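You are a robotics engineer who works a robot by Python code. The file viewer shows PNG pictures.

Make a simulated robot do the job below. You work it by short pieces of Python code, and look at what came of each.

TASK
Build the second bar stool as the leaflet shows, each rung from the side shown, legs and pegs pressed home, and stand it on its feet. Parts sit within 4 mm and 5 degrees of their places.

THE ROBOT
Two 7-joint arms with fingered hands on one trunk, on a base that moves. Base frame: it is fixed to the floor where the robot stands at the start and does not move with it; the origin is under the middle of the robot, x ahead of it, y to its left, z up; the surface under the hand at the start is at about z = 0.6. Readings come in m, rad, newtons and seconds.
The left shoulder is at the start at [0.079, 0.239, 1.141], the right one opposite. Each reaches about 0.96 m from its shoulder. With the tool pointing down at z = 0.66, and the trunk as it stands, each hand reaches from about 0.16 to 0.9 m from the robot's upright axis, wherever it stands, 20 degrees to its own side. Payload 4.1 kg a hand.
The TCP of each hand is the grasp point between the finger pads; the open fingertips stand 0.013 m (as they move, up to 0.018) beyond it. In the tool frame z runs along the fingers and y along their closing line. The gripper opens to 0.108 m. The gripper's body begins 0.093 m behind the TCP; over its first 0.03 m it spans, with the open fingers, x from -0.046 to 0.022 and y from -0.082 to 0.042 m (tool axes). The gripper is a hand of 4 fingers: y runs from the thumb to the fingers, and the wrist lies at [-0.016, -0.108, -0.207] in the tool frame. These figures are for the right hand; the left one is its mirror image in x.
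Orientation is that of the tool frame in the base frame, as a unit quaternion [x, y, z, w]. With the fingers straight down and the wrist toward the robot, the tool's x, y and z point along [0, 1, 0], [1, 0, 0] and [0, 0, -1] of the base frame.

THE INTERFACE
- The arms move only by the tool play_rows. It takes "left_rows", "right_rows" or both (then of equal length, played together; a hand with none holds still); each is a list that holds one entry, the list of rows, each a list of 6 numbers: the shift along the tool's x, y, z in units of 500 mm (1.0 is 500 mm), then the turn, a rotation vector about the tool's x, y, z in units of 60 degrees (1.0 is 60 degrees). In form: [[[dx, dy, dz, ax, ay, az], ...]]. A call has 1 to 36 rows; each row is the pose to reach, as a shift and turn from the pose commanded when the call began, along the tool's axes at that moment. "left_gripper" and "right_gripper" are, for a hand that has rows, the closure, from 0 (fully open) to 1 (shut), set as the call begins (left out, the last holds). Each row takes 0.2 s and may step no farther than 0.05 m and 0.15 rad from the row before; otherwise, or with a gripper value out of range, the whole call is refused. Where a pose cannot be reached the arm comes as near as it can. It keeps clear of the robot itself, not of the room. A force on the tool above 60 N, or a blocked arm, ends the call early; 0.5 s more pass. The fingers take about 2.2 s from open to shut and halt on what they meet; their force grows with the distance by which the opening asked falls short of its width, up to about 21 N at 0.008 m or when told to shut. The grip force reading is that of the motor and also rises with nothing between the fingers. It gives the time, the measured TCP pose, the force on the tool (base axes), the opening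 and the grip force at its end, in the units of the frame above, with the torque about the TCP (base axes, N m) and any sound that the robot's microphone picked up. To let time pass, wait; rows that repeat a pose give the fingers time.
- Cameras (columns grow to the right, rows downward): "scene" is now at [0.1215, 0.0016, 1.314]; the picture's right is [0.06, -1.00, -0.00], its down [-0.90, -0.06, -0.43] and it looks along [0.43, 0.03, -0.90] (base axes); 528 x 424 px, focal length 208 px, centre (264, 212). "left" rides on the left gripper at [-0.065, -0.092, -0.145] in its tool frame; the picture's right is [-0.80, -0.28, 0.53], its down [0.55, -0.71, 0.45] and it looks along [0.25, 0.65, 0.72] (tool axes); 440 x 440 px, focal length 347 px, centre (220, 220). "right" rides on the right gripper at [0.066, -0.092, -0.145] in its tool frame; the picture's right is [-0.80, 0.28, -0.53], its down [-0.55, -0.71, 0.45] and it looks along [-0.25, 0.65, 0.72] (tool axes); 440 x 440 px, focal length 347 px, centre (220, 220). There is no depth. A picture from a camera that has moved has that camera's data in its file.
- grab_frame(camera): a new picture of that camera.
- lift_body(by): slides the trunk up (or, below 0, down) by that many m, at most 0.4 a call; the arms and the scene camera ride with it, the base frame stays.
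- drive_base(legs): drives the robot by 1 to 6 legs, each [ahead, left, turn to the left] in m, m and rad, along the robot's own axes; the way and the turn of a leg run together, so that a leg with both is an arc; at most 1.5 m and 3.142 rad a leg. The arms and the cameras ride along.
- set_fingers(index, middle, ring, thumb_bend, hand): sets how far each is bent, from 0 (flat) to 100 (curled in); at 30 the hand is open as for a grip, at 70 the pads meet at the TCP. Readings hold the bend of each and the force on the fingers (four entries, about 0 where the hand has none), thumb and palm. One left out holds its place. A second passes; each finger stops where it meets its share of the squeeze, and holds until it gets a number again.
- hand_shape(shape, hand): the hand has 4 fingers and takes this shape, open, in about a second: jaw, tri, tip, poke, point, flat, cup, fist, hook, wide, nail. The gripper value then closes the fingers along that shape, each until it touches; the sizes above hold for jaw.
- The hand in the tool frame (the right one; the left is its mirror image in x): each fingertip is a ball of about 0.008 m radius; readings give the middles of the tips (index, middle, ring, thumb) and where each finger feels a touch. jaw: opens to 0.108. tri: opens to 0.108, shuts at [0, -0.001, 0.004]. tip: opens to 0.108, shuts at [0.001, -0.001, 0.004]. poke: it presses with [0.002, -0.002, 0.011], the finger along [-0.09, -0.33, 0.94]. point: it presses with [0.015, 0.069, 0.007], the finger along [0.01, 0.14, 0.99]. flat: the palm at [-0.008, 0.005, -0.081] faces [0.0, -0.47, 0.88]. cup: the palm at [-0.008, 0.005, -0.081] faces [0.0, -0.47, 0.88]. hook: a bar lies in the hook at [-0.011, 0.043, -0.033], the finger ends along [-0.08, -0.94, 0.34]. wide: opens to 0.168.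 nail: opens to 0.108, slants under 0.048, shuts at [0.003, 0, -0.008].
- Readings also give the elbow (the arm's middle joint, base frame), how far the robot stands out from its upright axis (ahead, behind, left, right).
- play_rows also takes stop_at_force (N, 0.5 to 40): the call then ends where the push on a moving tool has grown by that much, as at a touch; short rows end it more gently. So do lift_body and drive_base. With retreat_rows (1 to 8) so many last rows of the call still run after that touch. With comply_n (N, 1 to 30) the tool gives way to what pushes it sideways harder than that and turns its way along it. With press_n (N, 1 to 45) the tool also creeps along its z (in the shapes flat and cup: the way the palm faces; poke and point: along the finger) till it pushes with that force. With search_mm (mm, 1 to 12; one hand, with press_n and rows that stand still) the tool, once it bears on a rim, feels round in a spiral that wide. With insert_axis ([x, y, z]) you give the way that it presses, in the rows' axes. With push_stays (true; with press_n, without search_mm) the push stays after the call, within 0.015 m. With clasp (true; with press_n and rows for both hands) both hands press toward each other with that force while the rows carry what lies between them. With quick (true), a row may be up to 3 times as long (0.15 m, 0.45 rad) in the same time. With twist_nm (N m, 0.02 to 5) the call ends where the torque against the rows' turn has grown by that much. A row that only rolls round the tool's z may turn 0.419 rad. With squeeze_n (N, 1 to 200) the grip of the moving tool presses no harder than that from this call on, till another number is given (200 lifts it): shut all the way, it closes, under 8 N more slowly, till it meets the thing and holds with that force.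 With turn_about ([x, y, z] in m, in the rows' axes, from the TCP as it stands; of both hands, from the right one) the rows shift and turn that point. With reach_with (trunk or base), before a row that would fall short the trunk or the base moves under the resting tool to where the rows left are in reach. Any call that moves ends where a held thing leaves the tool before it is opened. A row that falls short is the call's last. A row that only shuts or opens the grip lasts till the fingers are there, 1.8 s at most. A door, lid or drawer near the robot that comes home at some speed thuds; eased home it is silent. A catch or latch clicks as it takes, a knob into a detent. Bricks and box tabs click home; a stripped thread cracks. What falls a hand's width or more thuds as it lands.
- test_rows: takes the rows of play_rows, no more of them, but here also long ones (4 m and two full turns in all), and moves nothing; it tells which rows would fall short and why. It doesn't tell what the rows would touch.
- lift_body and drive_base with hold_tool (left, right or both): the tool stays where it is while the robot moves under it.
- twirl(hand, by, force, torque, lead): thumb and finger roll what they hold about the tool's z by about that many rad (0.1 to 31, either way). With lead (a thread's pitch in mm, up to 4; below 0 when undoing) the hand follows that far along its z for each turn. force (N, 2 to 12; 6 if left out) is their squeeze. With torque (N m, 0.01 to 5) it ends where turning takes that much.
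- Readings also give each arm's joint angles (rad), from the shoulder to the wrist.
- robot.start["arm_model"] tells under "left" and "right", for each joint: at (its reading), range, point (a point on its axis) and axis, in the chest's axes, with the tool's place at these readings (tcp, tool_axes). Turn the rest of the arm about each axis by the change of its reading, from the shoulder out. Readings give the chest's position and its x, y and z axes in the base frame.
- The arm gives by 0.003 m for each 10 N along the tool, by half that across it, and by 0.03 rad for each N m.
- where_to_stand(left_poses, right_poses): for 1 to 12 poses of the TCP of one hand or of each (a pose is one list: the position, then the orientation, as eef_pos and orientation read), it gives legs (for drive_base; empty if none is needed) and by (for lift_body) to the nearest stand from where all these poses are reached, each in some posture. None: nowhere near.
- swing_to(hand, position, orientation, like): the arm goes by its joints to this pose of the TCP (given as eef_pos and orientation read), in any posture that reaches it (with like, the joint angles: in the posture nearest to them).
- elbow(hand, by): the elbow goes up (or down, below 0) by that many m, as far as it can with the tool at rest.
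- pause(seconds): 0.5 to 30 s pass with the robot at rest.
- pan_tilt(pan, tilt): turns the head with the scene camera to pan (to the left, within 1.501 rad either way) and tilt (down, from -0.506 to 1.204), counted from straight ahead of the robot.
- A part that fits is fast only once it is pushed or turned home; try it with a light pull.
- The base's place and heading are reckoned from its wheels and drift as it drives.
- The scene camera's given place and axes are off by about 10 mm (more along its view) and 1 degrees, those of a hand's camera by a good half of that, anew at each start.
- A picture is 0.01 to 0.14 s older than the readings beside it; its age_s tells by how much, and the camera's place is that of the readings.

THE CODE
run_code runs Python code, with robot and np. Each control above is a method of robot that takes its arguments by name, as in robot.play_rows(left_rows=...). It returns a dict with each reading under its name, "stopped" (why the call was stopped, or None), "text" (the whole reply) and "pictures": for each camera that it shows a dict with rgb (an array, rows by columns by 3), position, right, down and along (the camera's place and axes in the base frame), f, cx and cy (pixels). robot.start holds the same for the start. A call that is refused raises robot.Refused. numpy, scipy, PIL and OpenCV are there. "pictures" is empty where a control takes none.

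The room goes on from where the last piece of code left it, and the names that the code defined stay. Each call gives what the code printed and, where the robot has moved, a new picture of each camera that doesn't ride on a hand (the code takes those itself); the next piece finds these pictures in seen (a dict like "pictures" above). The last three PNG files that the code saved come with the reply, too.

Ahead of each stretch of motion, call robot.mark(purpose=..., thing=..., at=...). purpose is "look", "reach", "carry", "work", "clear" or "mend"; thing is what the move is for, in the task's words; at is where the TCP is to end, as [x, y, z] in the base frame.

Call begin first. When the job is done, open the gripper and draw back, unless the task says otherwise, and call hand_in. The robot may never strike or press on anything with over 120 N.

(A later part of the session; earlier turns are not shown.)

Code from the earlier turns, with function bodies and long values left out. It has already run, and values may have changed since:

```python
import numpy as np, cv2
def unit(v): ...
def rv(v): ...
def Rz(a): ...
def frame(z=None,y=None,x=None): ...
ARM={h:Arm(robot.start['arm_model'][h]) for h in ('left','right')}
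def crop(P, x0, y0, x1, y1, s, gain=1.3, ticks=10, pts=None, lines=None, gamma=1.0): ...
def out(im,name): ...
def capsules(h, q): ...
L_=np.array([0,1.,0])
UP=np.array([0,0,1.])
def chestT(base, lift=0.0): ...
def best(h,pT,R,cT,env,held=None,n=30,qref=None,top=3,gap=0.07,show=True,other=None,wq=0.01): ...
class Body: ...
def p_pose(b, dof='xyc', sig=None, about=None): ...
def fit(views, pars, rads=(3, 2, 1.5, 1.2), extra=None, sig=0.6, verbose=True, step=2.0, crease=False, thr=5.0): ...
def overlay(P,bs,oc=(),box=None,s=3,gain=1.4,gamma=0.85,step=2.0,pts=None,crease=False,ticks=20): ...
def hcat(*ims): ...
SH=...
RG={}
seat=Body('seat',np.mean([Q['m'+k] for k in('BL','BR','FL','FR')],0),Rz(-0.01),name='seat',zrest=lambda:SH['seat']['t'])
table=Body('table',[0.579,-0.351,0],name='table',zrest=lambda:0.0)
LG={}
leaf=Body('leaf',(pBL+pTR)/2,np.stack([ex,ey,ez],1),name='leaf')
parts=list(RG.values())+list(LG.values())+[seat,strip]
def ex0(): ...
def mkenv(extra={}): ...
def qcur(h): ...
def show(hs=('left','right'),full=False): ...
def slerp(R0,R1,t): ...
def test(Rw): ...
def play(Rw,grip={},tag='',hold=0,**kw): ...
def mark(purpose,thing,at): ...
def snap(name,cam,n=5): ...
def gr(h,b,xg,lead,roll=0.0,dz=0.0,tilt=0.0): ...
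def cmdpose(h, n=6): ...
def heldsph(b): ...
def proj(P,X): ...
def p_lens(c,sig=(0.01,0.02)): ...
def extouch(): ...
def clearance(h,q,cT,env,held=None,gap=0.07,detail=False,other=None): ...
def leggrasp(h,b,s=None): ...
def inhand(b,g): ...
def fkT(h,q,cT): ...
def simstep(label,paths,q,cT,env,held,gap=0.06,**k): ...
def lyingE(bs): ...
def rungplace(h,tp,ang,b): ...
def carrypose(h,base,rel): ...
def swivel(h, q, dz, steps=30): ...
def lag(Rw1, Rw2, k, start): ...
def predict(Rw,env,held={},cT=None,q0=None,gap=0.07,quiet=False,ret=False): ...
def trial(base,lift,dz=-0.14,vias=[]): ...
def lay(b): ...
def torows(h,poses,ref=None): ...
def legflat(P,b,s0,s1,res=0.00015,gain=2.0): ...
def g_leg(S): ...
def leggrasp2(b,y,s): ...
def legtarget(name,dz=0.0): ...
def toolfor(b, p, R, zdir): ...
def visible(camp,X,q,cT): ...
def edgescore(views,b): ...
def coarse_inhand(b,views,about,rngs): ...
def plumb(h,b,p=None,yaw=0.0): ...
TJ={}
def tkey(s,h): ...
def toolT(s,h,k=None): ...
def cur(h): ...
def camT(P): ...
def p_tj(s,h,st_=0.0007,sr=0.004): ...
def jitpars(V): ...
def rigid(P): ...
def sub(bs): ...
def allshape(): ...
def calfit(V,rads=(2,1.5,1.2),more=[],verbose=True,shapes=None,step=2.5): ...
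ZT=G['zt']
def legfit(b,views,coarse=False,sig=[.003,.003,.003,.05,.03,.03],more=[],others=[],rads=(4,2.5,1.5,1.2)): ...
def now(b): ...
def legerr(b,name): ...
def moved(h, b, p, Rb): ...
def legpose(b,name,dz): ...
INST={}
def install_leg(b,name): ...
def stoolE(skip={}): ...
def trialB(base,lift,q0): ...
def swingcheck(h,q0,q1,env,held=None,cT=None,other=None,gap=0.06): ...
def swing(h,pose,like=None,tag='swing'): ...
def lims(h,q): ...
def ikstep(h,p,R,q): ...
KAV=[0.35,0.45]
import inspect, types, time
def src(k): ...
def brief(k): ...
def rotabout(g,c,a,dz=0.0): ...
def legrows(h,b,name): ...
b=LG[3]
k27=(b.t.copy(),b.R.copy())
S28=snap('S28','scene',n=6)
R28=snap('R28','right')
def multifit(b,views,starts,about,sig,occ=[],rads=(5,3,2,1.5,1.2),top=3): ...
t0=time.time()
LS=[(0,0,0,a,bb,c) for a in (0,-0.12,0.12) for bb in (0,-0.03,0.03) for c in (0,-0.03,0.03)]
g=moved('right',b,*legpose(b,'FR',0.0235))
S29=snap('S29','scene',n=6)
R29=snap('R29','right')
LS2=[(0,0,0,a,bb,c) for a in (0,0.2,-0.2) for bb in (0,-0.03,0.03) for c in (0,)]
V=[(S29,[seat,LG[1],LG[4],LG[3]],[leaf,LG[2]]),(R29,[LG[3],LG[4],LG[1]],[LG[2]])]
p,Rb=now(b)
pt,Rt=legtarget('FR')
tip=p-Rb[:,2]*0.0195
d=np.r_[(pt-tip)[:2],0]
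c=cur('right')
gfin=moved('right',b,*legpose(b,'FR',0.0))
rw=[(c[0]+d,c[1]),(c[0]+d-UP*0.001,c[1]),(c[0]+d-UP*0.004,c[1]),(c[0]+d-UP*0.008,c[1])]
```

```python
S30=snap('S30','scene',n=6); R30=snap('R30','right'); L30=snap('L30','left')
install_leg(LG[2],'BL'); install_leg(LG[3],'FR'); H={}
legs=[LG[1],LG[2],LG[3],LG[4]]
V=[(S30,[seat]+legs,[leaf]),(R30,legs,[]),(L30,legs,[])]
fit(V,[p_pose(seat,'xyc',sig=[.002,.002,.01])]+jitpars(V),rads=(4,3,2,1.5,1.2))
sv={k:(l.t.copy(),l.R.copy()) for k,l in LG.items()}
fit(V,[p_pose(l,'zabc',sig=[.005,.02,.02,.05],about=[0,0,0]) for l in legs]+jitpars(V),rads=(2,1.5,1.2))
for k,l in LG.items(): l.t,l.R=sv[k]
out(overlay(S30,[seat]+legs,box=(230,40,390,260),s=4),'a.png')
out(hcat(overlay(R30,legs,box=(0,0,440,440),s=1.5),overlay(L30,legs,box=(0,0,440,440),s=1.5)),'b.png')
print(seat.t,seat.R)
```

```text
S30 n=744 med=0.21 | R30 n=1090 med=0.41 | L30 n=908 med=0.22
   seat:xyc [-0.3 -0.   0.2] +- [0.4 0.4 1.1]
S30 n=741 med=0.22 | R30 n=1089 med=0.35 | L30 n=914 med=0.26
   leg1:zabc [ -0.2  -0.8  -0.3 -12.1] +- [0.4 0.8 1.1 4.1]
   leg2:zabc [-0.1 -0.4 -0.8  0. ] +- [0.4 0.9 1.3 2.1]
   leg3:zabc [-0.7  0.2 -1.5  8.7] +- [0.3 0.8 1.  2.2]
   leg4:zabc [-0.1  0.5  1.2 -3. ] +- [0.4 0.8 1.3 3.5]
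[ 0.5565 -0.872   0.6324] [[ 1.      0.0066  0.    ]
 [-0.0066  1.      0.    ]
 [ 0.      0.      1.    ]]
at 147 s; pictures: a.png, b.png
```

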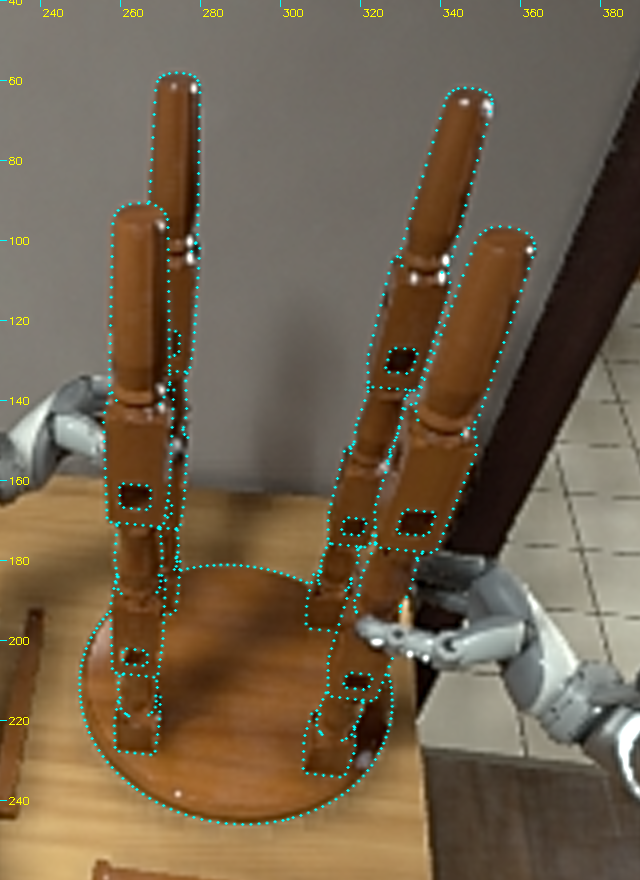

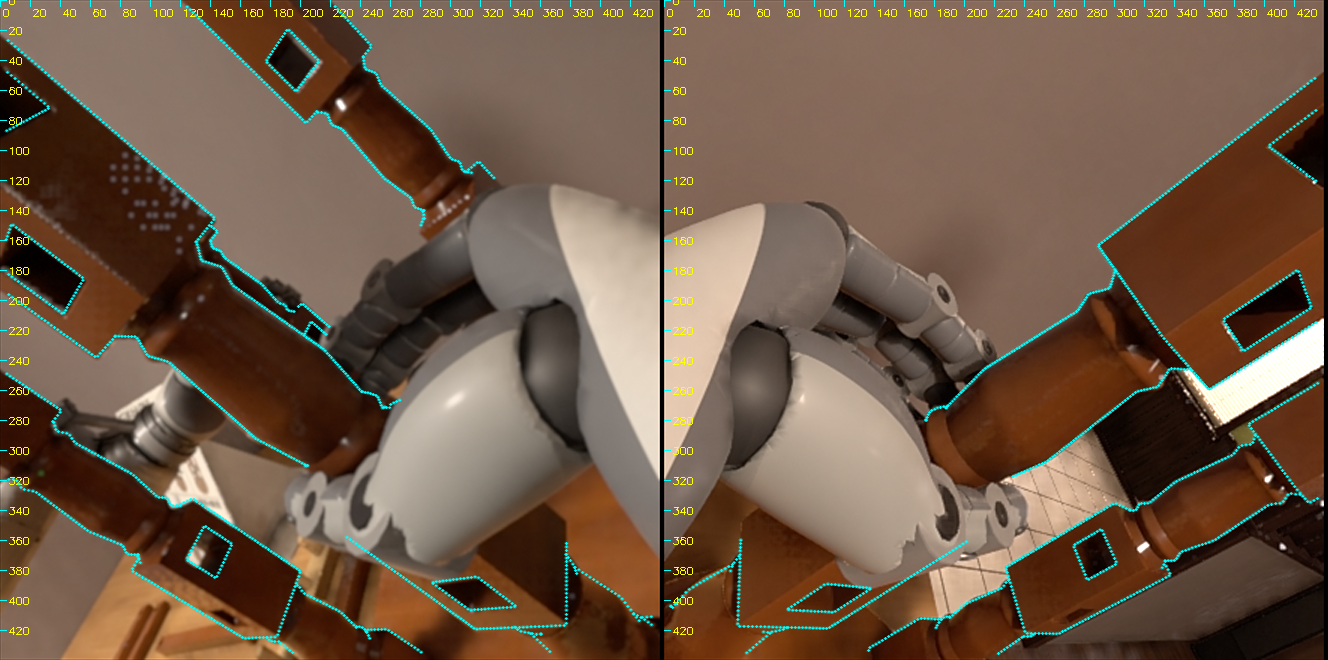

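```python
cL=cur('left'); cR=cur('right'); Cc=seat.t.copy()
ang=np.radians(45)-np.arctan2(seat.R[1,0],seat.R[0,0])
n=14; f=np.linspace(0,1,n+1)[1:]; f=0.5*f+0.5*(3*f**2-2*f**3)
RwRot={'left':[rotabout(cL,Cc,ang*t,0.004*t) for t in f],'right':[rotabout(cR,Cc,ang*t,0.004*t) for t in f]}
predict(RwRot,mkenv(),{})
test(RwRot)
q=swivel('left',qcur('left'),0.04); print(q, ARM['left'].fk(q)[2][3]-ARM['left'].fk(qcur('left'))[2][3])
predict(RwRot,mkenv(),{},q0={'left':q})
print(cmdpose('left')[0]-cL[0],cmdpose('right')[0]-cR[0])
```

```text
left rows 14 err 0.000/0.00 margin 0.06 qend [ 0.14 -0.34 -0.14  1.7   0.01 -0.37  1.2 ] body:elb@13=-0.043
  right rows 14 err 0.000/0.00 margin 0.28 qend [ 0.8   0.55 -0.09  0.65  2.08 -1.73 -0.17] 
  test: every row is in reach
[ 0.825   0.3395 -0.5479  1.01    2.1572 -0.5852  0.0513] [0.025  0.0561 0.0382]
  left rows 14 err 0.000/0.00 margin 0.30 qend [ 0.82  0.66 -1.19  1.84  2.56  1.02  0.  ] 
  right rows 14 err 0.000/0.00 margin 0.28 qend [ 0.8   0.55 -0.09  0.65  2.08 -1.73 -0.17] 
[-0.0001 -0.0006 -0.0012] [0.0015 0.     0.0003]
at 147 s; pictures: scene
```

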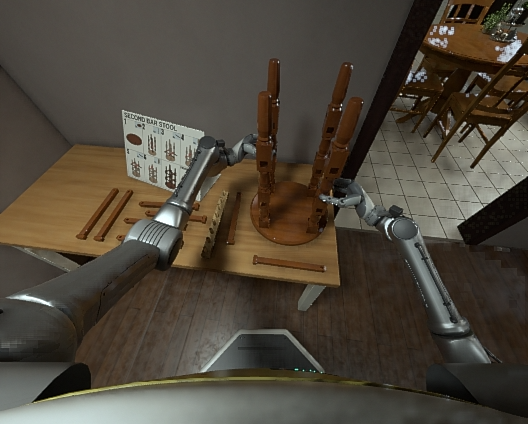

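```python
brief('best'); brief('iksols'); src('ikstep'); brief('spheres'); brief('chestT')
seat_now=(seat.t.copy(),seat.R.copy())
seat.R=Rz(np.radians(45))
NM={'F':'FL','R':'FR','L':'BL','B':'BR'}
def legxy(n): return INST[NM[n]].pose()[0]
for n in NM: print(n,legxy(n))
SL=SH['leg']
def slot(a,b_,lev):
    # entry face point of the hole, direction, for the rung from leg a to leg b_
    pa,pb=legxy(a),legxy(b_); d=unit(pb-pa); hi=(a+b_) in('FR','LB')
    s=(SL['hi'] if hi else SL['lo'])+lev*SL['D']
    return pa+UP*s-d*SL['b']/2,d
def handR(h,d,tilt=0.0,roll=0.0):
    sg=1 if h=='right' else -1
    return frame(z=-UP,x=sg*d)@rv([0,sg*tilt,0])@rv([roll,0,0])
e,d=slot('F','R',0); print(e,d,handR('left',d,0.3)[:,2])
r=best('left',e-d*0.033+UP*0.005,handR('left',d),chestT((-0.1,-0.55,0),0.02),mkenv(stoolE()))
print(r)
print({h:ARM[h].__dict__.keys() for h in ARM})
```

```text
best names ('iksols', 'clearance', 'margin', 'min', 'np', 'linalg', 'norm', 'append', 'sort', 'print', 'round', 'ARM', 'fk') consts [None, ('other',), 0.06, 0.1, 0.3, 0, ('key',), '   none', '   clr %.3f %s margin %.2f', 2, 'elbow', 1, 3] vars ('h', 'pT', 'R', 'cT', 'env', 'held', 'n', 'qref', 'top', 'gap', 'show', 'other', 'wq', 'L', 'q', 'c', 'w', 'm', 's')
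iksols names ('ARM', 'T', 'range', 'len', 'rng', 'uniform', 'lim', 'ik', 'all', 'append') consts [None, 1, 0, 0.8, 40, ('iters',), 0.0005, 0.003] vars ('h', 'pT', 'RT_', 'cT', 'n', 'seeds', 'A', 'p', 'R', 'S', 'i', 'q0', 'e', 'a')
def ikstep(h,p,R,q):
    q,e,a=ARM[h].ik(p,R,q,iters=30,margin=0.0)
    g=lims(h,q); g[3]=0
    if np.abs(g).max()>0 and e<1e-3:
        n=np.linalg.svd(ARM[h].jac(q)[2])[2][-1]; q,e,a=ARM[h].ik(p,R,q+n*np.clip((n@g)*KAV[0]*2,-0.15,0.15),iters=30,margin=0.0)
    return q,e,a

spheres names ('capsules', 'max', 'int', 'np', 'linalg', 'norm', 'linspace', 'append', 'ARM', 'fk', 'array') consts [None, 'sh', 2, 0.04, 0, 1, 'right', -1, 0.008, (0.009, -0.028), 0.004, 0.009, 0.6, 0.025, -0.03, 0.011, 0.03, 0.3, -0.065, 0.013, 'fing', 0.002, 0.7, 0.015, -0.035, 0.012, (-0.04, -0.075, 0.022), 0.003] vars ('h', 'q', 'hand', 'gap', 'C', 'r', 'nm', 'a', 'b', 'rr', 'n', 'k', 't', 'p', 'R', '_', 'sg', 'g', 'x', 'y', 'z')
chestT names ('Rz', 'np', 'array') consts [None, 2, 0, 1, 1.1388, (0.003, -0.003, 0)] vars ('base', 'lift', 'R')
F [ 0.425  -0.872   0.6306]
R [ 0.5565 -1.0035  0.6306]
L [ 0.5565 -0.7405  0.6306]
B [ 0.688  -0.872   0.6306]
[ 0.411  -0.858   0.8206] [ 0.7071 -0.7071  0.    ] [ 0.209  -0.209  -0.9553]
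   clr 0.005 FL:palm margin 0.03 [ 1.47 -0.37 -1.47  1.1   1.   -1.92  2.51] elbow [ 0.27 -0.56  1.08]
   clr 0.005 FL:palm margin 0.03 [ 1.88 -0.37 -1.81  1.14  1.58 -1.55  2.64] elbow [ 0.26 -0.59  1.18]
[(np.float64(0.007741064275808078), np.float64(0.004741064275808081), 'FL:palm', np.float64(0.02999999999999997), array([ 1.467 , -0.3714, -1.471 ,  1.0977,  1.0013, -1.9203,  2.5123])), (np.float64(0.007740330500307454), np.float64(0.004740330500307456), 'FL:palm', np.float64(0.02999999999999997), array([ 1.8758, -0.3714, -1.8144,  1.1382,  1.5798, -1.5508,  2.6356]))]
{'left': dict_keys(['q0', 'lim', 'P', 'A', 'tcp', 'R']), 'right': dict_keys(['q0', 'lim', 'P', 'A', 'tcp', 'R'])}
at 147 s; pictures: none, as the robot has not moved
```

```python
for h in ARM:
    A=ARM[h]; print(h); print(A.lim.T if hasattr(A.lim,'T') else A.lim); p,R,P,Ax=A.fk(np.zeros(7)); print(np.round(P,4)); print(np.round(Ax,4)); print(p,R)
print(capsules('left',np.zeros(7)))
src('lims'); print(KAV)
```

```text
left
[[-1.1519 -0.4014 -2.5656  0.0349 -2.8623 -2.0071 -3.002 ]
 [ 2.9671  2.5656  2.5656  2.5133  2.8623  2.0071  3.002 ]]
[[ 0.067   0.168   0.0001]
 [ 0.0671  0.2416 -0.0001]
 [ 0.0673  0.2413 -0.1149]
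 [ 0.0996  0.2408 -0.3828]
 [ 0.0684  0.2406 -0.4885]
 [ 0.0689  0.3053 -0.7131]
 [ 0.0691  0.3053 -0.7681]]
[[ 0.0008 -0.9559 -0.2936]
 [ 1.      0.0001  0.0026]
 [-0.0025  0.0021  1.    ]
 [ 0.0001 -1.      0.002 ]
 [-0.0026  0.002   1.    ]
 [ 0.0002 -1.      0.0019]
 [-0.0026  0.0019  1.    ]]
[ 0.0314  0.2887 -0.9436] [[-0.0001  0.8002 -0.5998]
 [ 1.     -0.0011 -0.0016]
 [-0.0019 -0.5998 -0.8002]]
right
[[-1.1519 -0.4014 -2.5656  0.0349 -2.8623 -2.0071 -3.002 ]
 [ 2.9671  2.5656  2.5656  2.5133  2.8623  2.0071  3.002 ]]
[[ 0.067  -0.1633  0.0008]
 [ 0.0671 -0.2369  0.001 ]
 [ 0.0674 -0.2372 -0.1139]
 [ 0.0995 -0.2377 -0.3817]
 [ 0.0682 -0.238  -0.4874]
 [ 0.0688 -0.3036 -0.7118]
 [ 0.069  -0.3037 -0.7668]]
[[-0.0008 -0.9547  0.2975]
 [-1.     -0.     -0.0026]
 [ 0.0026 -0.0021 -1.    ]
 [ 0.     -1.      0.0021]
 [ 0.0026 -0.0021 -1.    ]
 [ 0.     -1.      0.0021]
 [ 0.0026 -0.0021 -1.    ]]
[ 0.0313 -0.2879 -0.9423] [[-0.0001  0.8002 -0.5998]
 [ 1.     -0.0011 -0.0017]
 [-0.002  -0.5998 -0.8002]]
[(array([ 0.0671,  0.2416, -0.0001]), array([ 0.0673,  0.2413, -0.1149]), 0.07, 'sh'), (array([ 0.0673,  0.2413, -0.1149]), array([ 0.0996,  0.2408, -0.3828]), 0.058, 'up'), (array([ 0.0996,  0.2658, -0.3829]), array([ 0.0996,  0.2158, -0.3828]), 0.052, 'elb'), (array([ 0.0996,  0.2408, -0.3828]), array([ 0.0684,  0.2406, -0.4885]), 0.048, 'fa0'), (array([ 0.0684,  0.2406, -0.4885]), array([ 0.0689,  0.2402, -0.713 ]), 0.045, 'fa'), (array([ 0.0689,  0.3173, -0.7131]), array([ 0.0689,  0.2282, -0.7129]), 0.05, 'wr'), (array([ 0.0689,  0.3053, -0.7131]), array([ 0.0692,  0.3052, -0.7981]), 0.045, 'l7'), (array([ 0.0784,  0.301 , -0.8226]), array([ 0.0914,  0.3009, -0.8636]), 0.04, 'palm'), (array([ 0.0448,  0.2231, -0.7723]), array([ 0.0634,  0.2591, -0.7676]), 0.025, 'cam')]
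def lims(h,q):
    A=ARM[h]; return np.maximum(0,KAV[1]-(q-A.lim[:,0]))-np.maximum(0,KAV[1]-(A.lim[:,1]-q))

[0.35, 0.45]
at 147 s; pictures: none, as the robot has not moved
```

```python
K0={}
for h in ARM:
    p,R,P,Ax=ARM[h].fk(np.zeros(7)); K0[h]=(np.array(p),np.array(R),np.array(P),np.array(Ax))
def skew(a): return np.array([[0,-a[2],a[1]],[a[2],0,-a[0]],[-a[1],a[0],0.]])
def bfk(h,Q):
    p0,R0,P,Ax=K0[h]; N=len(Q); R=np.tile(np.eye(3),(N,1,1)); t=np.zeros((N,3)); Ps=[];As=[]
    for i in range(7):
        Ps.append(t+R@P[i]); As.append(R@Ax[i]); Kx=skew(Ax[i])
        Ri=np.eye(3)+np.sin(Q[:,i])[:,None,None]*Kx+(1-np.cos(Q[:,i]))[:,None,None]*(Kx@Kx)
        R2=R@Ri; t=Ps[-1]-R2@P[i]; R=R2
    return t+R@p0,R@R0,np.stack(Ps,1),np.stack(As,1)
def bik(h,pt,Rt,Q,iters=40,avoid=0.5,soft=0.6):
    lim=ARM[h].lim; Q=Q.copy(); sg=1 if h=='left' else -1
    for it in range(iters):
        p,R,P,A=bfk(h,Q); D=Rt@R.transpose(0,2,1)
        w=0.5*np.stack([D[:,2,1]-D[:,1,2],D[:,0,2]-D[:,2,0],D[:,1,0]-D[:,0,1]],1); c=0.5*(np.trace(D,axis1=1,axis2=2)-1); s=np.linalg.norm(w,axis=1)+1e-12
        w=w*(np.arctan2(s,c)/s)[:,None]; e=np.c_[pt-p,0.3*w]
        J=np.concatenate([np.cross(A,p[:,None]-P),0.3*A],2).transpose(0,2,1)
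        g=np.zeros_like(Q)
        if avoid and it<iters-6:
            g=np.maximum(0,soft-(Q-lim[:,0]))**2-np.maximum(0,soft-(lim[:,1]-Q))**2; g[:,3]*=0; g*=avoid/soft
        y=np.linalg.solve(J@J.transpose(0,2,1)+np.eye(6)*4e-4,(e-(J@g[...,None])[...,0])[...,None])
        dq=g+(J.transpose(0,2,1)@y)[...,0]; n=np.abs(dq).max(1); dq*=np.minimum(1,0.4/(n+1e-9))[:,None]
        Q=np.clip(Q+dq,lim[:,0]+0.005,lim[:,1]-0.005)
    p,R,P,A=bfk(h,Q); err=np.linalg.norm(pt-p,axis=1)+0.3*np.linalg.norm(Rt-R,axis=(1,2))
    m=np.minimum(Q-lim[:,0],lim[:,1]-Q); m[:,3]=np.minimum(lim[3,1]-Q[:,3],Q[:,3]-0.45)
    return Q,err,m.min(1),P
p,R,_,_=bfk('left',qcur('left')[None]); print(p,ARM['left'].fk(qcur('left'))[0])
# map for the right hand, fingers down: margin over (yaw, height), best place
SEED=np.array([[0.3,0.3,0,1.3,0.3,-1.2,0.5],[0.6,0.8,-0.6,1.5,1.0,-1.3,1.5],[0.5,0.5,0.3,1.3,-0.5,-1.3,0.0],[0.9,1.1,-1.0,1.6,1.0,-1.2,2.0]])
xs=np.arange(0.25,0.76,0.05); ys=np.arange(-0.75,0.36,0.1)
def bmap(h,yaw,zr,tilt=0.0):
    X,Y=np.meshgrid(xs,ys,indexing='ij'); pt=np.c_[X.ravel(),Y.ravel(),np.full(X.size,zr)]; Rt=np.tile(handR(h,Rz(yaw)@L_,tilt),(len(pt),1,1)); M=np.full(len(pt),-1.0)
    for s in SEED:
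        Q,err,m,P=bik(h,pt,Rt,np.tile(s,(len(pt),1)),iters=50)
        el=P[:,3]; body=np.linalg.norm(np.maximum(np.abs(el-[0,0,-0.12])-[0.08,0.1,0.19],0),axis=1)-0.06-0.06
        M=np.maximum(M,np.where((err<0.002)&(body>0),m,-1))
    return M.reshape(X.shape)
for yaw in (-45,0):
  for zr in (-0.34,-0.43,-0.52,-0.62,-0.70):
    M=bmap('right',np.radians(yaw),zr); print('yaw',yaw,'z',zr,' y:',ys.round(2))
    for x,row in zip(xs,M): print('  %.2f '%x,' '.join('  . ' if v<0 else '%4.2f'%v for v in row))
```

```text
0.00   .  0.03 0.14   . 
  0.50  0.91 0.63 0.41 0.26 0.20 0.15 0.16 0.14 0.11 0.16 0.16   . 
  0.55  1.02 0.75 0.54 0.38 0.27 0.24 0.30 0.26 0.24 0.30 0.14   . 
  0.60  0.88 0.90 0.69 0.52 0.43 0.40 0.46 0.38 0.37 0.41 0.07   . 
  0.65  0.67 1.01 0.82 0.68 0.53 0.47 0.48 0.49 0.49 0.38   .    . 
  0.70  0.35 0.80 0.91 0.73 0.57 0.49 0.48 0.49 0.48 0.29   .    . 
  0.75    .  0.51 0.82 0.78 0.63 0.53 0.49 0.49 0.49   .    .    . 
yaw -45 z -0.43  y: [-0.75 -0.65 -0.55 -0.45 -0.35 -0.25 -0.15 -0.05  0.05  0.15  0.25  0.35]
  0.25  0.66 0.39 0.26 0.05   .  0.05   .    .    .    .    .    . 
  0.30  0.71 0.45 0.28 0.09 0.05 0.11   .    .    .    .    .    . 
  0.35  0.79 0.56 0.32 0.18 0.14 0.19   .    .    .    .  0.02   . 
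  0.40  0.87 0.62 0.42 0.29 0.24 0.28 0.04 0.01   .    .  0.05   . 
  0.45  0.95 0.68 0.51 0.40 0.36 0.31 0.16 0.11 0.07 0.11 0.06   . 
  0.50  1.01 0.78 0.57 0.47 0.39 0.31 0.28 0.21 0.18 0.23 0.06   . 
  0.55  0.88 0.91 0.69 0.55 0.44 0.41 0.37 0.32 0.30 0.35 0.01   . 
  0.60  0.71 1.03 0.84 0.67 0.57 0.46 0.45 0.42 0.41 0.33   .    . 
  0.65  0.46 0.85 0.98 0.81 0.62 0.50 0.47 0.47 0.47 0.27   .    . 
  0.70    .  0.61 0.88 0.85 0.69 0.55 0.50 0.48 0.49   .    .    . 
  0.75    .  0.24 0.63 0.81 0.76 0.64 0.56 0.54 0.26   .    .    . 
yaw -45 z -0.52  y: [-0.75 -0.65 -0.55 -0.45 -0.35 -0.25 -0.15 -0.05  0.05  0.15  0.25  0.35]
  0.25  0.71 0.59 0.48 0.31 0.26 0.31 0.42   .    .    .    .    . 
  0.30  0.79 0.65 0.50 0.34 0.31 0.35 0.46   .    .    .    .    . 
  0.35  0.90 0.72 0.54 0.42 0.38 0.41 0.43   .    .  0.01   .    . 
  0.40  0.98 0.81 0.62 0.51 0.46 0.49 0.41 0.05 0.06 0.12   .    . 
  0.45  0.89 0.90 0.72 0.61 0.55 0.50 0.39 0.24 0.17 0.23   .    . 
  0.50  0.77 1.00 0.79 0.65 0.55 0.50 0.39 0.30 0.27 0.28   .    . 
  0.55  0.62 0.95 0.91 0.76 0.64 0.51 0.41 0.37 0.37 0.25   .    . 
  0.60  0.41 0.79 1.03 0.89 0.69 0.54 0.46 0.44 0.45 0.19   .    . 
  0.65    .  0.58 0.85 0.94 0.76 0.61 0.52 0.49 0.45   .    .    . 
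  0.70    .  0.26 0.62 0.81 0.84 0.70 0.61 0.59 0.27   .    .    . 
  0.75    .    .  0.29 0.54 0.64 0.65 0.54 0.28   .    .    .    . 
yaw -45 z -0.62  y: [-0.75 -0.65 -0.55 -0.45 -0.35 -0.25 -0.15 -0.05  0.05  0.15  0.25  0.35]
  0.25  0.77 0.68 0.60 0.64 0.56 0.51 0.50 0.45   .    .    .    . 
  0.30  0.84 0.78 0.71 0.66 0.59 0.52 0.50 0.43 0.17   .    .    . 
  0.35  0.76 0.84 0.84 0.71 0.64 0.52 0.50 0.42 0.11 0.18   .    . 
  0.40  0.64 0.94 0.91 0.77 0.69 0.52 0.50 0.41 0.27 0.18   .    . 
  0.45  0.52 0.84 1.00 0.86 0.71 0.52 0.49 0.42 0.30 0.16   .    . 
  0.50  0.34 0.72 0.95 0.93 0.75 0.57 0.49 0.42 0.40 0.12   .    . 
  0.55  0.06 0.57 0.84 0.96 0.81 0.64 0.53 0.48 0.40   .    .    . 
  0.60    .  0.36 0.67 0.85 0.88 0.72 0.62 0.58 0.33   .    .    . 
  0.65    .    .  0.45 0.65 0.75 0.75 0.67 0.46   .    .    .    . 
  0.70    .    .  0.02 0.38 0.50 0.51 0.39 0.05   .    .    .    . 
  0.75    .    .    .    .  0.07 0.07   .    .    .    .    .    . 
yaw -45 z -0.7  y: [-0.75 -0.65 -0.55 -0.45 -0.35 -0.25 -0.15 -0.05  0.05  0.15  0.25  0.35]
  0.25  0.57 0.75 0.68 0.72 0.81 0.68 0.52 0.46   .    .    .    . 
  0.30  0.48 0.76 0.79 0.83 0.89 0.68 0.52 0.46 0.32   .    .    . 
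  0.35  0.36 0.72 0.90 0.95 0.88 0.68 0.53 0.46 0.36 0.06   .    . 
  0.40  0.18 0.61 0.83 0.98 0.88 0.70 0.56 0.48 0.36 0.01   .    . 
  0.45    .  0.46 0.74 0.89 0.90 0.73 0.60 0.53 0.33   .    .    . 
  0.50    .  0.28 0.62 0.81 0.85 0.78 0.66 0.56 0.28   .    .    . 
  0.55    .    .  0.45 0.66 0.76 0.74 0.68 0.49 0.07   .    .    . 
  0.60    .    .  0.19 0.46 0.57 0.58 0.48 0.23   .    .    .    . 
  0.65    .    .    .  0.15 0.32 0.32 0.17   .    .    .    .    . 
  0.70    .    .    .    .    .    .    .    .    .    .    .    . 
  0.75    .    .    .    .    .    .    .    .    .    .    .    . 
yaw 0 z -0.34  y: [-0.75 -0.65 -0.55 -0.45 -0.35 -0.25 -0.15 -0.05  0.05  0.15  0.25  0.35]
  0.25  0.56 0.38 0.09 0.13   .    .    .    .    .  0.10 0.08   . 
  0.30  0.68 0.43 0.14 0.15   .    .    .    .    .  0.22 0.16   . 
  0.35  0.72 0.49 0.22 0.17   .    .    .    .  0.04 0.29 0.24 0.02
  0.40  0.72 0.56 0.41 0.19   .    .  0.01   .  0.13 0.36 0.30 0.06
  0.45  0.89 0.69 0.50 0.24 0.06 0.03 0.12 0.07 0.23 0.46 0.35 0.09
  0.50  0.94 0.75 0.52 0.32 0.19 0.17 0.18 0.19 0.35 0.50 0.38 0.10
  0.55  0.79 0.87 0.61 0.44 0.32 0.28 0.25 0.34 0.48 0.50 0.39 0.08
  0.60  0.60 1.02 0.75 0.56 0.47 0.39 0.41 0.48 0.53 0.53 0.37 0.02
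  0.65  0.28 0.88 0.91 0.71 0.59 0.55 0.57 0.63 0.61 0.60 0.34   . 
  0.70    .  0.64 0.99 0.89 0.77 0.72 0.72 0.76 0.72 0.56 0.26   . 
  0.75    .  0.23 0.76 0.99 0.96 0.90 0.92 0.85 0.75 0.49   .    . 
yaw 0 z -0.43  y: [-0.75 -0.65 -0.55 -0.45 -0.35 -0.25 -0.15 -0.05  0.05  0.15  0.25  0.35]
  0.25  0.72 0.52 0.24 0.30 0.06   .    .  0.17 0.28 0.13 0.04   . 
  0.30  0.75 0.56 0.29 0.31 0.08   .  0.04 0.20 0.15 0.24 0.12   . 
  0.35  0.85 0.62 0.57 0.33 0.12 0.03 0.10 0.25 0.29 0.34 0.19   . 
  0.40  0.91 0.78 0.64 0.36 0.18 0.12 0.18 0.32 0.31 0.43 0.25   . 
  0.45  0.92 0.87 0.64 0.42 0.26 0.22 0.28 0.40 0.41 0.45 0.29   . 
  0.50  0.79 0.90 0.69 0.49 0.37 0.34 0.39 0.42 0.45 0.47 0.31   . 
  0.55  0.62 1.00 0.78 0.59 0.51 0.48 0.50 0.50 0.53 0.53 0.31   . 
  0.60  0.37 0.93 0.89 0.72 0.64 0.58 0.58 0.64 0.62 0.55 0.28   . 
  0.65    .  0.72 1.02 0.86 0.75 0.71 0.73 0.78 0.73 0.53 0.23   . 
  0.70    .  0.41 0.84 1.03 0.92 0.88 0.88 0.88 0.73 0.47   .    . 
  0.75    .    .  0.57 0.83 0.95 1.01 0.98 0.88 0.65 0.33   .    . 
yaw 0 z -0.52  y: [-0.75 -0.65 -0.55 -0.45 -0.35 -0.25 -0.15 -0.05  0.05  0.15  0.25  0.35]
  0.25  0.72 0.68 0.44 0.51 0.32 0.23 0.26 0.41 0.46 0.20 0.12   . 
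  0.30  0.93 0.68 0.57 0.52 0.33 0.25 0.29 0.43 0.45 0.18 0.15   . 
  0.35  0.88 0.74 0.77 0.55 0.37 0.29 0.35 0.48 0.46 0.32 0.18   . 
  0.40  0.80 0.96 0.81 0.59 0.43 0.35 0.42 0.51 0.46 0.38 0.21   . 
  0.45  0.68 0.98 0.85 0.64 0.50 0.44 0.50 0.54 0.47 0.47 0.22   . 
  0.50  0.52 0.99 0.91 0.72 0.59 0.55 0.55 0.61 0.56 0.50 0.22   . 
  0.55  0.26 0.85 1.00 0.82 0.70 0.64 0.67 0.73 0.67 0.49 0.20   . 
  0.60    .  0.67 0.97 0.94 0.82 0.77 0.80 0.83 0.71 0.46 0.15   . 
  0.65    .  0.39 0.79 0.99 0.97 0.93 0.94 0.90 0.68 0.42   .    . 
  0.70    .    .  0.58 0.80 0.92 0.97 0.95 0.84 0.61 0.31   .    . 
  0.75    .    .  0.11 0.56 0.71 0.76 0.74 0.62 0.37   .    .    . 
yaw 0 z -0.62  y: [-0.75 -0.65 -0.55 -0.45 -0.35 -0.25 -0.15 -0.05  0.05  0.15  0.25  0.35]
  0.25  0.66 0.78 0.60 0.76 0.65 0.57 0.59 0.68 0.54 0.39   .    . 
  0.30  0.61 0.82 0.69 0.84 0.67 0.59 0.61 0.69 0.56 0.39 0.12   . 
  0.35  0.52 0.91 0.85 0.86 0.70 0.62 0.64 0.72 0.59 0.40 0.12   . 
  0.40  0.38 0.89 0.95 0.90 0.75 0.68 0.70 0.75 0.62 0.41 0.12   . 
  0.45  0.11 0.78 1.00 0.96 0.82 0.75 0.78 0.80 0.66 0.41 0.10   . 
  0.50    .  0.68 0.94 1.02 0.91 0.85 0.87 0.84 0.65 0.39 0.06   . 
  0.55    .  0.46 0.79 0.96 1.02 0.96 0.97 0.85 0.62 0.36   .    . 
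  0.60    .    .  0.63 0.82 0.93 0.97 0.96 0.81 0.58 0.30   .    . 
  0.65    .    .  0.39 0.64 0.76 0.81 0.79 0.69 0.48   .    .    . 
  0.70    .    .    .  0.39 0.54 0.60 0.58 0.45 0.14   .    .    . 
  0.75    .    .    .    .  0.23 0.32 0.27 0.03   .    .    .    . 
yaw 0 z -0.7  y: [-0.75 -0.65 -0.55 -0.45 -0.35 -0.25 -0.15 -0.05  0.05  0.15  0.25  0.35]
  0.25    .  0.77 0.70 0.70 0.90 0.87 0.89 0.79 0.59 0.33   .    . 
  0.30    .  0.73 0.78 0.83 0.98 0.89 0.91 0.77 0.59 0.33   .    . 
  0.35    .  0.66 0.84 0.88 1.02 0.94 0.93 0.80 0.59 0.32   .    . 
  0.40    .  0.54 0.87 0.93 0.99 0.99 0.99 0.82 0.58 0.31   .    . 
  0.45    .  0.37 0.76 0.85 0.96 0.99 0.99 0.79 0.56 0.29   .    . 
  0.50    .    .  0.61 0.81 0.86 0.90 0.89 0.76 0.53 0.24   .    . 
  0.55    .    .  0.42 0.66 0.73 0.77 0.76 0.67 0.46   .    .    . 
  0.60    .    .  0.06 0.45 0.58 0.61 0.60 0.49 0.23   .    .    . 
  0.65    .    .    .  0.17 0.34 0.40 0.37 0.22   .    .    .    . 
  0.70    .    .    .    .    .  0.03   .    .    .    .    .    . 
  0.75    .    .    .    .    .    .    .    .    .    .    .    .
at 147 s; pictures: none, as the robot has not moved
```

```python
import itertools
GU=np.arange(-0.30,0.051,0.05); GV=np.arange(-1.05,-0.39,0.05); GH=np.radians(np.arange(-36,37,12)); GZ=np.arange(1.10,1.44,0.065)
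G=np.array(list(itertools.product(GU,GV,GH,GZ))); print(G.shape,GZ)
def gmargin(h,pose,G=G,seeds=SEED[[0,1]]):
    c,s=np.cos(G[:,2]),np.sin(G[:,2]); Rb=np.zeros((len(G),3,3)); Rb[:,0,0]=c;Rb[:,0,1]=s;Rb[:,1,0]=-s;Rb[:,1,1]=c;Rb[:,2,2]=1
    pt=(Rb@(pose[0]-G[:,[0,1,3]])[...,None])[...,0]; Rt=Rb@pose[1]; M=np.full(len(G),-1.0)
    wr=pt+Rt@np.array([0,-0.108,-0.207]); ok=np.linalg.norm(wr-[0.067,0.24 if h=='left' else -0.24,0],axis=1)<0.76
    if ok.sum()==0: return M
    for s_ in seeds:
        Q,err,m,P=bik(h,pt[ok],Rt[ok],np.tile(s_,(ok.sum(),1)),iters=36)
        el=P[:,3]; body=np.linalg.norm(np.maximum(np.abs(el-[0,0,-0.12])-[0.08,0.1,0.19],0),axis=1)-0.12
        M[ok]=np.maximum(M[ok],np.where((err<0.002)&(body>0),m,-1))
    return M
DZG=0.0053
def insposes(h,a,b_,lev):
    e,d=slot(a,b_,lev); R=handR(h,d); Rp=handR(h,d,np.radians(15)); y=R[:,1]
    return [(e-d*0.15+UP*DZG,R),(e-d*0.033+UP*DZG,R),(e-d*0.185-y*0.023+UP*0.002,Rp),(e-d*0.03-y*0.023+UP*0.002,Rp)]
t0=time.time(); MG={}
for h,pairs in (('right',['FL','RB']),('left',['FR','LB'])):
    for pr in pairs:
        for lev in (0,1): MG[(pr,lev)]=np.min([gmargin(h,p) for p in insposes(h,pr[0],pr[1],lev)],0)
print(time.time()-t0)
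for k,b_ in RG.items():
    for h in ARM: MG[(k,h)]=gmargin(h,gr(h,b_,0.115,1,dz=DZG))
print(time.time()-t0); print(RG.keys())
```

```text
(4704, 4) [1.1   1.165 1.23  1.295 1.36  1.425]
Traceback (most recent call last):
  File "code102", line 22, in <module>
    for lev in (0,1): MG[(pr,lev)]=np.min([gmargin(h,p) for p in insposes(h,pr[0],pr[1],lev)],0)
                                                                 ~~~~~~~~^^^^^^^^^^^^^^^^^^^
  File "code102", line 17, in insposes
    e,d=slot(a,b_,lev); R=handR(h,d); Rp=handR(h,d,np.radians(15)); y=R[:,1]
        ~~~~^^^^^^^^^^
  File "code99", line 11, in slot
    pa,pb=legxy(a),legxy(b_); d=unit(pb-pa); hi=(a+b_) in('FR','LB')
          ~~~~~^^^
  File "code99", line 6, in legxy
    def legxy(n): return INST[NM[n]].pose()[0]
                         ~~~~~~~~~~~~~~~~^^
IndexError: only integers, slices (`:`), ellipsis (`...`), numpy.newaxis (`None`) and integer or boolean arrays are valid indices
at 147 s; pictures: none, as the robot has not moved
```

```python
import dis, builtins
def gl(code):
    s={i.argval for i in dis.get_instructions(code) if i.opname=='LOAD_GLOBAL'}
    for c_ in code.co_consts:
        if isinstance(c_,types.CodeType): s|=gl(c_)
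    return s
use={}
for k_,v_ in list(globals().items()):
    fs=[]
    if isinstance(v_,types.FunctionType) and v_.__globals__ is globals(): fs=[(k_,v_)]
    elif isinstance(v_,type) and v_.__module__ in('__main__','builtins',globals().get('__name__')): fs=[(k_+'.'+a_,f_) for a_,f_ in vars(v_).items() if isinstance(f_,types.FunctionType)]
    for nm_,f_ in fs:
        for g_ in gl(f_.__code__):
            if not hasattr(builtins,g_) and not isinstance(globals().get(g_),(types.FunctionType,types.ModuleType,type)): use.setdefault(g_,[]).append(nm_)
for g_,l_ in sorted(use.items()): print(g_,type(globals().get(g_)).__name__,getattr(globals().get(g_),'shape',''),l_[:6])
```

```text
ARM dict  ['capsules', 'draw_caps', 'spheres', 'clearance', 'iksols', 'margin']
A_ float  ['legtarget']
CAL dict  ['truecam', 'camT', 'p_cal', 'calfit', '_camT0']
DRIFT dict  ['truecam', 'stationT', 'occluded', 'p_drift', 'drive', 'p_base']
DZG float  ['insposes']
E3 ndarray (3, 3) ['g_rung', 'g_seat', 'g_leg', 'g_box', 'g_table', 'g_peg']
FOBS list  ['res', 'ex0']
FP dict  ['p_pt', 'ex0', 'calfit']
G ndarray (4704, 4) ['Body.pose', 'ex0', 'calfit']
GEN dict  ['geo']
H dict  ['panel', 'trial']
INST dict  ['install_leg', 'stoolE', 'legxy']
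K0 dict  ['bfk']
KAV list  ['lims', 'ikstep']
KEYS0 set  ['show']
L0 dict  ['panel']
LEAF tuple  ['mkenv']
LENS dict  ['p_lens']
LG dict  ['trial', 'legfit', 'trialB']
LGo dict  ['sub']
LOG list  ['upd']
L_ ndarray (3,) ['carrypose', 'trial', 'install_leg', 'trialB', 'bmap']
MORT dict  ['legtarget', 'install_leg']
MOUNT dict  ['camT']
NM dict  ['legxy']
N_ ndarray (3,) ['carrypose', 'trial']
OBS list  ['addobs', 'res', 'ex0']
PICS dict  ['keep', 'snap', 'addobs', 'res', 'ex0']
RG dict  ['trial']
RNG list  ['legfit']
RT ndarray (3, 3) ['T2B', 'B2T', 'stationT', 'p_base']
SEED ndarray (4, 7) ['bmap']
SG float  ['leggrasp', 'trial']
SH dict  ['geo', 'allshape', 'ex0', 'install_leg']
SL dict  ['slot']
TJ dict  ['toolT', 'p_tj', 'multifit']
TOUCH list  ['extouch']
UP ndarray (3,) ['leggrasp', 'runggrasp', 'pre', 'gr', 'trial', 'leggrasp2']
WALL float64 () ['mkenv']
ZT float  ['mkenv', 'rungplace', 'stoolE']
_gc dict  ['geo']
leaf Body  ['legfit']
names list  ['unpack', 'res']
parts list  ['allpose']
rng Generator  ['iksols']
robot Robot <function Robot.__getattr__.<locals>.call at 0x7f01a72bc9a0> ['grab', 'test', 'play', 'mark', 'drive', 'cmdpose']
seat Body  ['legtarget', 'install_leg', 'stoolE']
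st dict  ['snap', 'baseT', 'cur', 'qcur', 'show', 'predict']
station int  ['snap', 'toolT', 'chestW', 'upd', 'baseT', 'cur']
strip Body  ['stoolE']
xs ndarray (11,) ['bmap']
ys ndarray (12,) ['bmap']
zg dict  ['res']
zr float  ['lay']
at 147 s; pictures: none, as the robot has not moved
```

```python
GS=G
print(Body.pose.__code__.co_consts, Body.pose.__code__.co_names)
for i_ in dis.get_instructions(Body.pose): print(i_.opname,i_.argrepr,end='; ')
print(); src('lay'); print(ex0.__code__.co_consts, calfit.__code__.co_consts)
print(ZT, seat.t, seat.zrest, [ (b_.name,b_.zrest,b_.t[2]) for b_ in parts], table.t, table.zrest)
cands=[(k_,v_) for k_,v_ in globals().items() if isinstance(v_,dict) and any(isinstance(x_,str) and x_.lower() in('zt','z') for x_ in v_)]
print(cands)
```

```text
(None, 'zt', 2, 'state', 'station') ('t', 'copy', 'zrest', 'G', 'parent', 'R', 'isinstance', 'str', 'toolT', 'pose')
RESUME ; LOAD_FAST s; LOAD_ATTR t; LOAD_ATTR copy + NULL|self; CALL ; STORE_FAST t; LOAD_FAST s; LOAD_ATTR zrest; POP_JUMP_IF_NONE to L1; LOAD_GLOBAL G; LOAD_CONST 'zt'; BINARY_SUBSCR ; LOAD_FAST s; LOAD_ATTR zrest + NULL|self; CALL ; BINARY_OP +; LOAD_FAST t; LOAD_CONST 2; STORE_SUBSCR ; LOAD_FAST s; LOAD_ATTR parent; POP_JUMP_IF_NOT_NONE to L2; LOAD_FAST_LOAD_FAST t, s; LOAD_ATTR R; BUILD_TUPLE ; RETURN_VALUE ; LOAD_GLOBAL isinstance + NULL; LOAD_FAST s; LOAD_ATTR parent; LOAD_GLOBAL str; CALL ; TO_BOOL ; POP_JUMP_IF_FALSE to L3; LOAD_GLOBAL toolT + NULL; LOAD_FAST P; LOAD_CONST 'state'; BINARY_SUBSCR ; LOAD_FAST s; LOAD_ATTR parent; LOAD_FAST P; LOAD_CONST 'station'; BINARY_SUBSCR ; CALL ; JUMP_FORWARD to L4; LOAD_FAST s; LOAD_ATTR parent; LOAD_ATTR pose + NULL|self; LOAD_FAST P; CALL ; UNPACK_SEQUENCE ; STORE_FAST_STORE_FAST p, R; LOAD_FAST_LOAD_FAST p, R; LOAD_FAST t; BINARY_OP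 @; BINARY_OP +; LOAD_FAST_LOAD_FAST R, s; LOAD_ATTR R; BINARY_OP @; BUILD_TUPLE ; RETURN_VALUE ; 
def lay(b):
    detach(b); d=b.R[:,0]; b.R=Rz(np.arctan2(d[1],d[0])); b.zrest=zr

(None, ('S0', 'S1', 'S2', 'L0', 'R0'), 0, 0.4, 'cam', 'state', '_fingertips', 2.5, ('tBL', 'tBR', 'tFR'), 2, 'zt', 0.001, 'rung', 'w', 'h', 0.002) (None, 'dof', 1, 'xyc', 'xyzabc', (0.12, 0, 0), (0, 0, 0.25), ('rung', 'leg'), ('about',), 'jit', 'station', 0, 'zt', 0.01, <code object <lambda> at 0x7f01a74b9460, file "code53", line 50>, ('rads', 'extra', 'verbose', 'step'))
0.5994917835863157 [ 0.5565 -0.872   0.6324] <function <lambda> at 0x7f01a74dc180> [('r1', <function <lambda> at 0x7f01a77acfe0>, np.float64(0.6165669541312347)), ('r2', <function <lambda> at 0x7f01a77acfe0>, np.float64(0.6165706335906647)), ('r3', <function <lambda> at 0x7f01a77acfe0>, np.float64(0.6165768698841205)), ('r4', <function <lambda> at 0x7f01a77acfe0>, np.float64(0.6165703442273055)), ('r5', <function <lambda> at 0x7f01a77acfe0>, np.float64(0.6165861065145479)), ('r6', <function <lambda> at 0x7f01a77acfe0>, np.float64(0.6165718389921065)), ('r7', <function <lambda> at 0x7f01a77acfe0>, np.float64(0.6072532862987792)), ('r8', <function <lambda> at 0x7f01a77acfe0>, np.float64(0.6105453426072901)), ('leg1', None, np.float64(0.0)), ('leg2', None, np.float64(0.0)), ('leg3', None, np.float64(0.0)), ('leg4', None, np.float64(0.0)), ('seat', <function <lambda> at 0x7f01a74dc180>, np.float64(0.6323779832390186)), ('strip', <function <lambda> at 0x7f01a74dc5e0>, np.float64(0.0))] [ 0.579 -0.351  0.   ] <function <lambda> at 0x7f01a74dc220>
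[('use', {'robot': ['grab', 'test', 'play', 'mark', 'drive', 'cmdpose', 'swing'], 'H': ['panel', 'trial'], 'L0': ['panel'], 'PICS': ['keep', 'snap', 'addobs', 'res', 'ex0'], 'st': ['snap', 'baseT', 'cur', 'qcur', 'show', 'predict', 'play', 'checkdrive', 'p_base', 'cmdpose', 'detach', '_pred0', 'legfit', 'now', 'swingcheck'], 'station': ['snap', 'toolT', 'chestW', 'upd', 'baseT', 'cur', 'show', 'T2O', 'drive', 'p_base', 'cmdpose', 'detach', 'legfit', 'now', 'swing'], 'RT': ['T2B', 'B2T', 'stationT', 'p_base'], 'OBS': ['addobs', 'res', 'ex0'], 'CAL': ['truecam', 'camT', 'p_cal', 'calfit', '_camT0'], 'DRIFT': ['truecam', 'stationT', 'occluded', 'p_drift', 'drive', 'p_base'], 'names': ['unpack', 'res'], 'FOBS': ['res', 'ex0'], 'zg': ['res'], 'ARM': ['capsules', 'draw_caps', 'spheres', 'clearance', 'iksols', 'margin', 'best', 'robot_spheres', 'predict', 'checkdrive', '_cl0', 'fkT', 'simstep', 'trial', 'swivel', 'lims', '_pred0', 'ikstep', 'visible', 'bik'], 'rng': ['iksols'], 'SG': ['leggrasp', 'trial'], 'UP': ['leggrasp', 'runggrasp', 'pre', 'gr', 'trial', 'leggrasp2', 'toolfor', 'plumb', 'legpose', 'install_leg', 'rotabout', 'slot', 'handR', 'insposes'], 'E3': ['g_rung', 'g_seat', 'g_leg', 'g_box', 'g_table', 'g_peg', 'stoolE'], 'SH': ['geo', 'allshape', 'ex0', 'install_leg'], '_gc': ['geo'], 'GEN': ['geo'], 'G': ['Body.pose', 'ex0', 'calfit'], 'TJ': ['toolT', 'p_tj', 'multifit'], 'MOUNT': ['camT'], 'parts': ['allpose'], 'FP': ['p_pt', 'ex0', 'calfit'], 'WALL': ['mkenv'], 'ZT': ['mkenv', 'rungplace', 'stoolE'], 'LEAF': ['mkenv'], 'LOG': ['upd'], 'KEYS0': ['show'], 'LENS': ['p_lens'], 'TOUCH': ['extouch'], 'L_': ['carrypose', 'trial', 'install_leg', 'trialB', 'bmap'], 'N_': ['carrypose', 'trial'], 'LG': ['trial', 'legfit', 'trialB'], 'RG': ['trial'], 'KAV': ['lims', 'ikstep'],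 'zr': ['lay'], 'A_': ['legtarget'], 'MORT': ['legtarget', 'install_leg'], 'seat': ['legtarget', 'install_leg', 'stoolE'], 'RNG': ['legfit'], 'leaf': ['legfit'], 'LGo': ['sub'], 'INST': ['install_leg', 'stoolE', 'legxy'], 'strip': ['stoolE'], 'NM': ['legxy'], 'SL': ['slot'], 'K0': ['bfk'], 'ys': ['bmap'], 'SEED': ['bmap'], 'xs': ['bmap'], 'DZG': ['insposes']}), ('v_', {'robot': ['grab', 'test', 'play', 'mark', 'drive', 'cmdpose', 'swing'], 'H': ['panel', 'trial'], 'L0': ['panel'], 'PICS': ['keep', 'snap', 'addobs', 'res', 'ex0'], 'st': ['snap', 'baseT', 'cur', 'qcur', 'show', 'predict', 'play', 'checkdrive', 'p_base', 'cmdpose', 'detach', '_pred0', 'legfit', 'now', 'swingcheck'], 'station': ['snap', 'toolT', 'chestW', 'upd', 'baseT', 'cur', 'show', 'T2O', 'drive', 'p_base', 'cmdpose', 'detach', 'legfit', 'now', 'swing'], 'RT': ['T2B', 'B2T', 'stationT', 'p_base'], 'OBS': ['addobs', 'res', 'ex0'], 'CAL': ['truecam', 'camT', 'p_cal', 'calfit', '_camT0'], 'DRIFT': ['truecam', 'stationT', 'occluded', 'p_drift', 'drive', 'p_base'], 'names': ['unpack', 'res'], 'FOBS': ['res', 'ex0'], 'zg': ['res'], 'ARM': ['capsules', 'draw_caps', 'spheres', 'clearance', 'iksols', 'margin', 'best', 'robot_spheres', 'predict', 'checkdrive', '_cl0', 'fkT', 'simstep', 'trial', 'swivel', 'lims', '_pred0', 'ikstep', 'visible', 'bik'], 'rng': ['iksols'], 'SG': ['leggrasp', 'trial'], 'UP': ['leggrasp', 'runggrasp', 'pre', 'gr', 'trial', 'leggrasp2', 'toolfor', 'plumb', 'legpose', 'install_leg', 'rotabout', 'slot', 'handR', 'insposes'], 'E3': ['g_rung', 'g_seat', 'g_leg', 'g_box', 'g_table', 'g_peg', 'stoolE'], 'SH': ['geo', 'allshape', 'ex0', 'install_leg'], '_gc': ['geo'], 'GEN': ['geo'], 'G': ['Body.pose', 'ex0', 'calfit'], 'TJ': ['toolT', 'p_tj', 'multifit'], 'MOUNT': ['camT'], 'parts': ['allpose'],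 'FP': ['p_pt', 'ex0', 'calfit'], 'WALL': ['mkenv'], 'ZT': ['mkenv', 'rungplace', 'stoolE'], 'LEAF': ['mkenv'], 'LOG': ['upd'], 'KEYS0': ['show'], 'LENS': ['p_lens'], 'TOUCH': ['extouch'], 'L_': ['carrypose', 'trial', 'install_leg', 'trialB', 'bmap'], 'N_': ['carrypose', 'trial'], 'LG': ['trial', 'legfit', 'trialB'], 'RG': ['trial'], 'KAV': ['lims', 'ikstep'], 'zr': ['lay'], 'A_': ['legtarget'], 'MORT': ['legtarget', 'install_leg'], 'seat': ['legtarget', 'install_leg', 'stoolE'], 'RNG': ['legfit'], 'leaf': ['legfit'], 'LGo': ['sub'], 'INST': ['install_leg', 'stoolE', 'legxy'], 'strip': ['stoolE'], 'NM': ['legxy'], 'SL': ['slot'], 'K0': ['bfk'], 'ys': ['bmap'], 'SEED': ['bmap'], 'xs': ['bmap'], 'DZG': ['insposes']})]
at 147 s; pictures: none, as the robot has not moved
```

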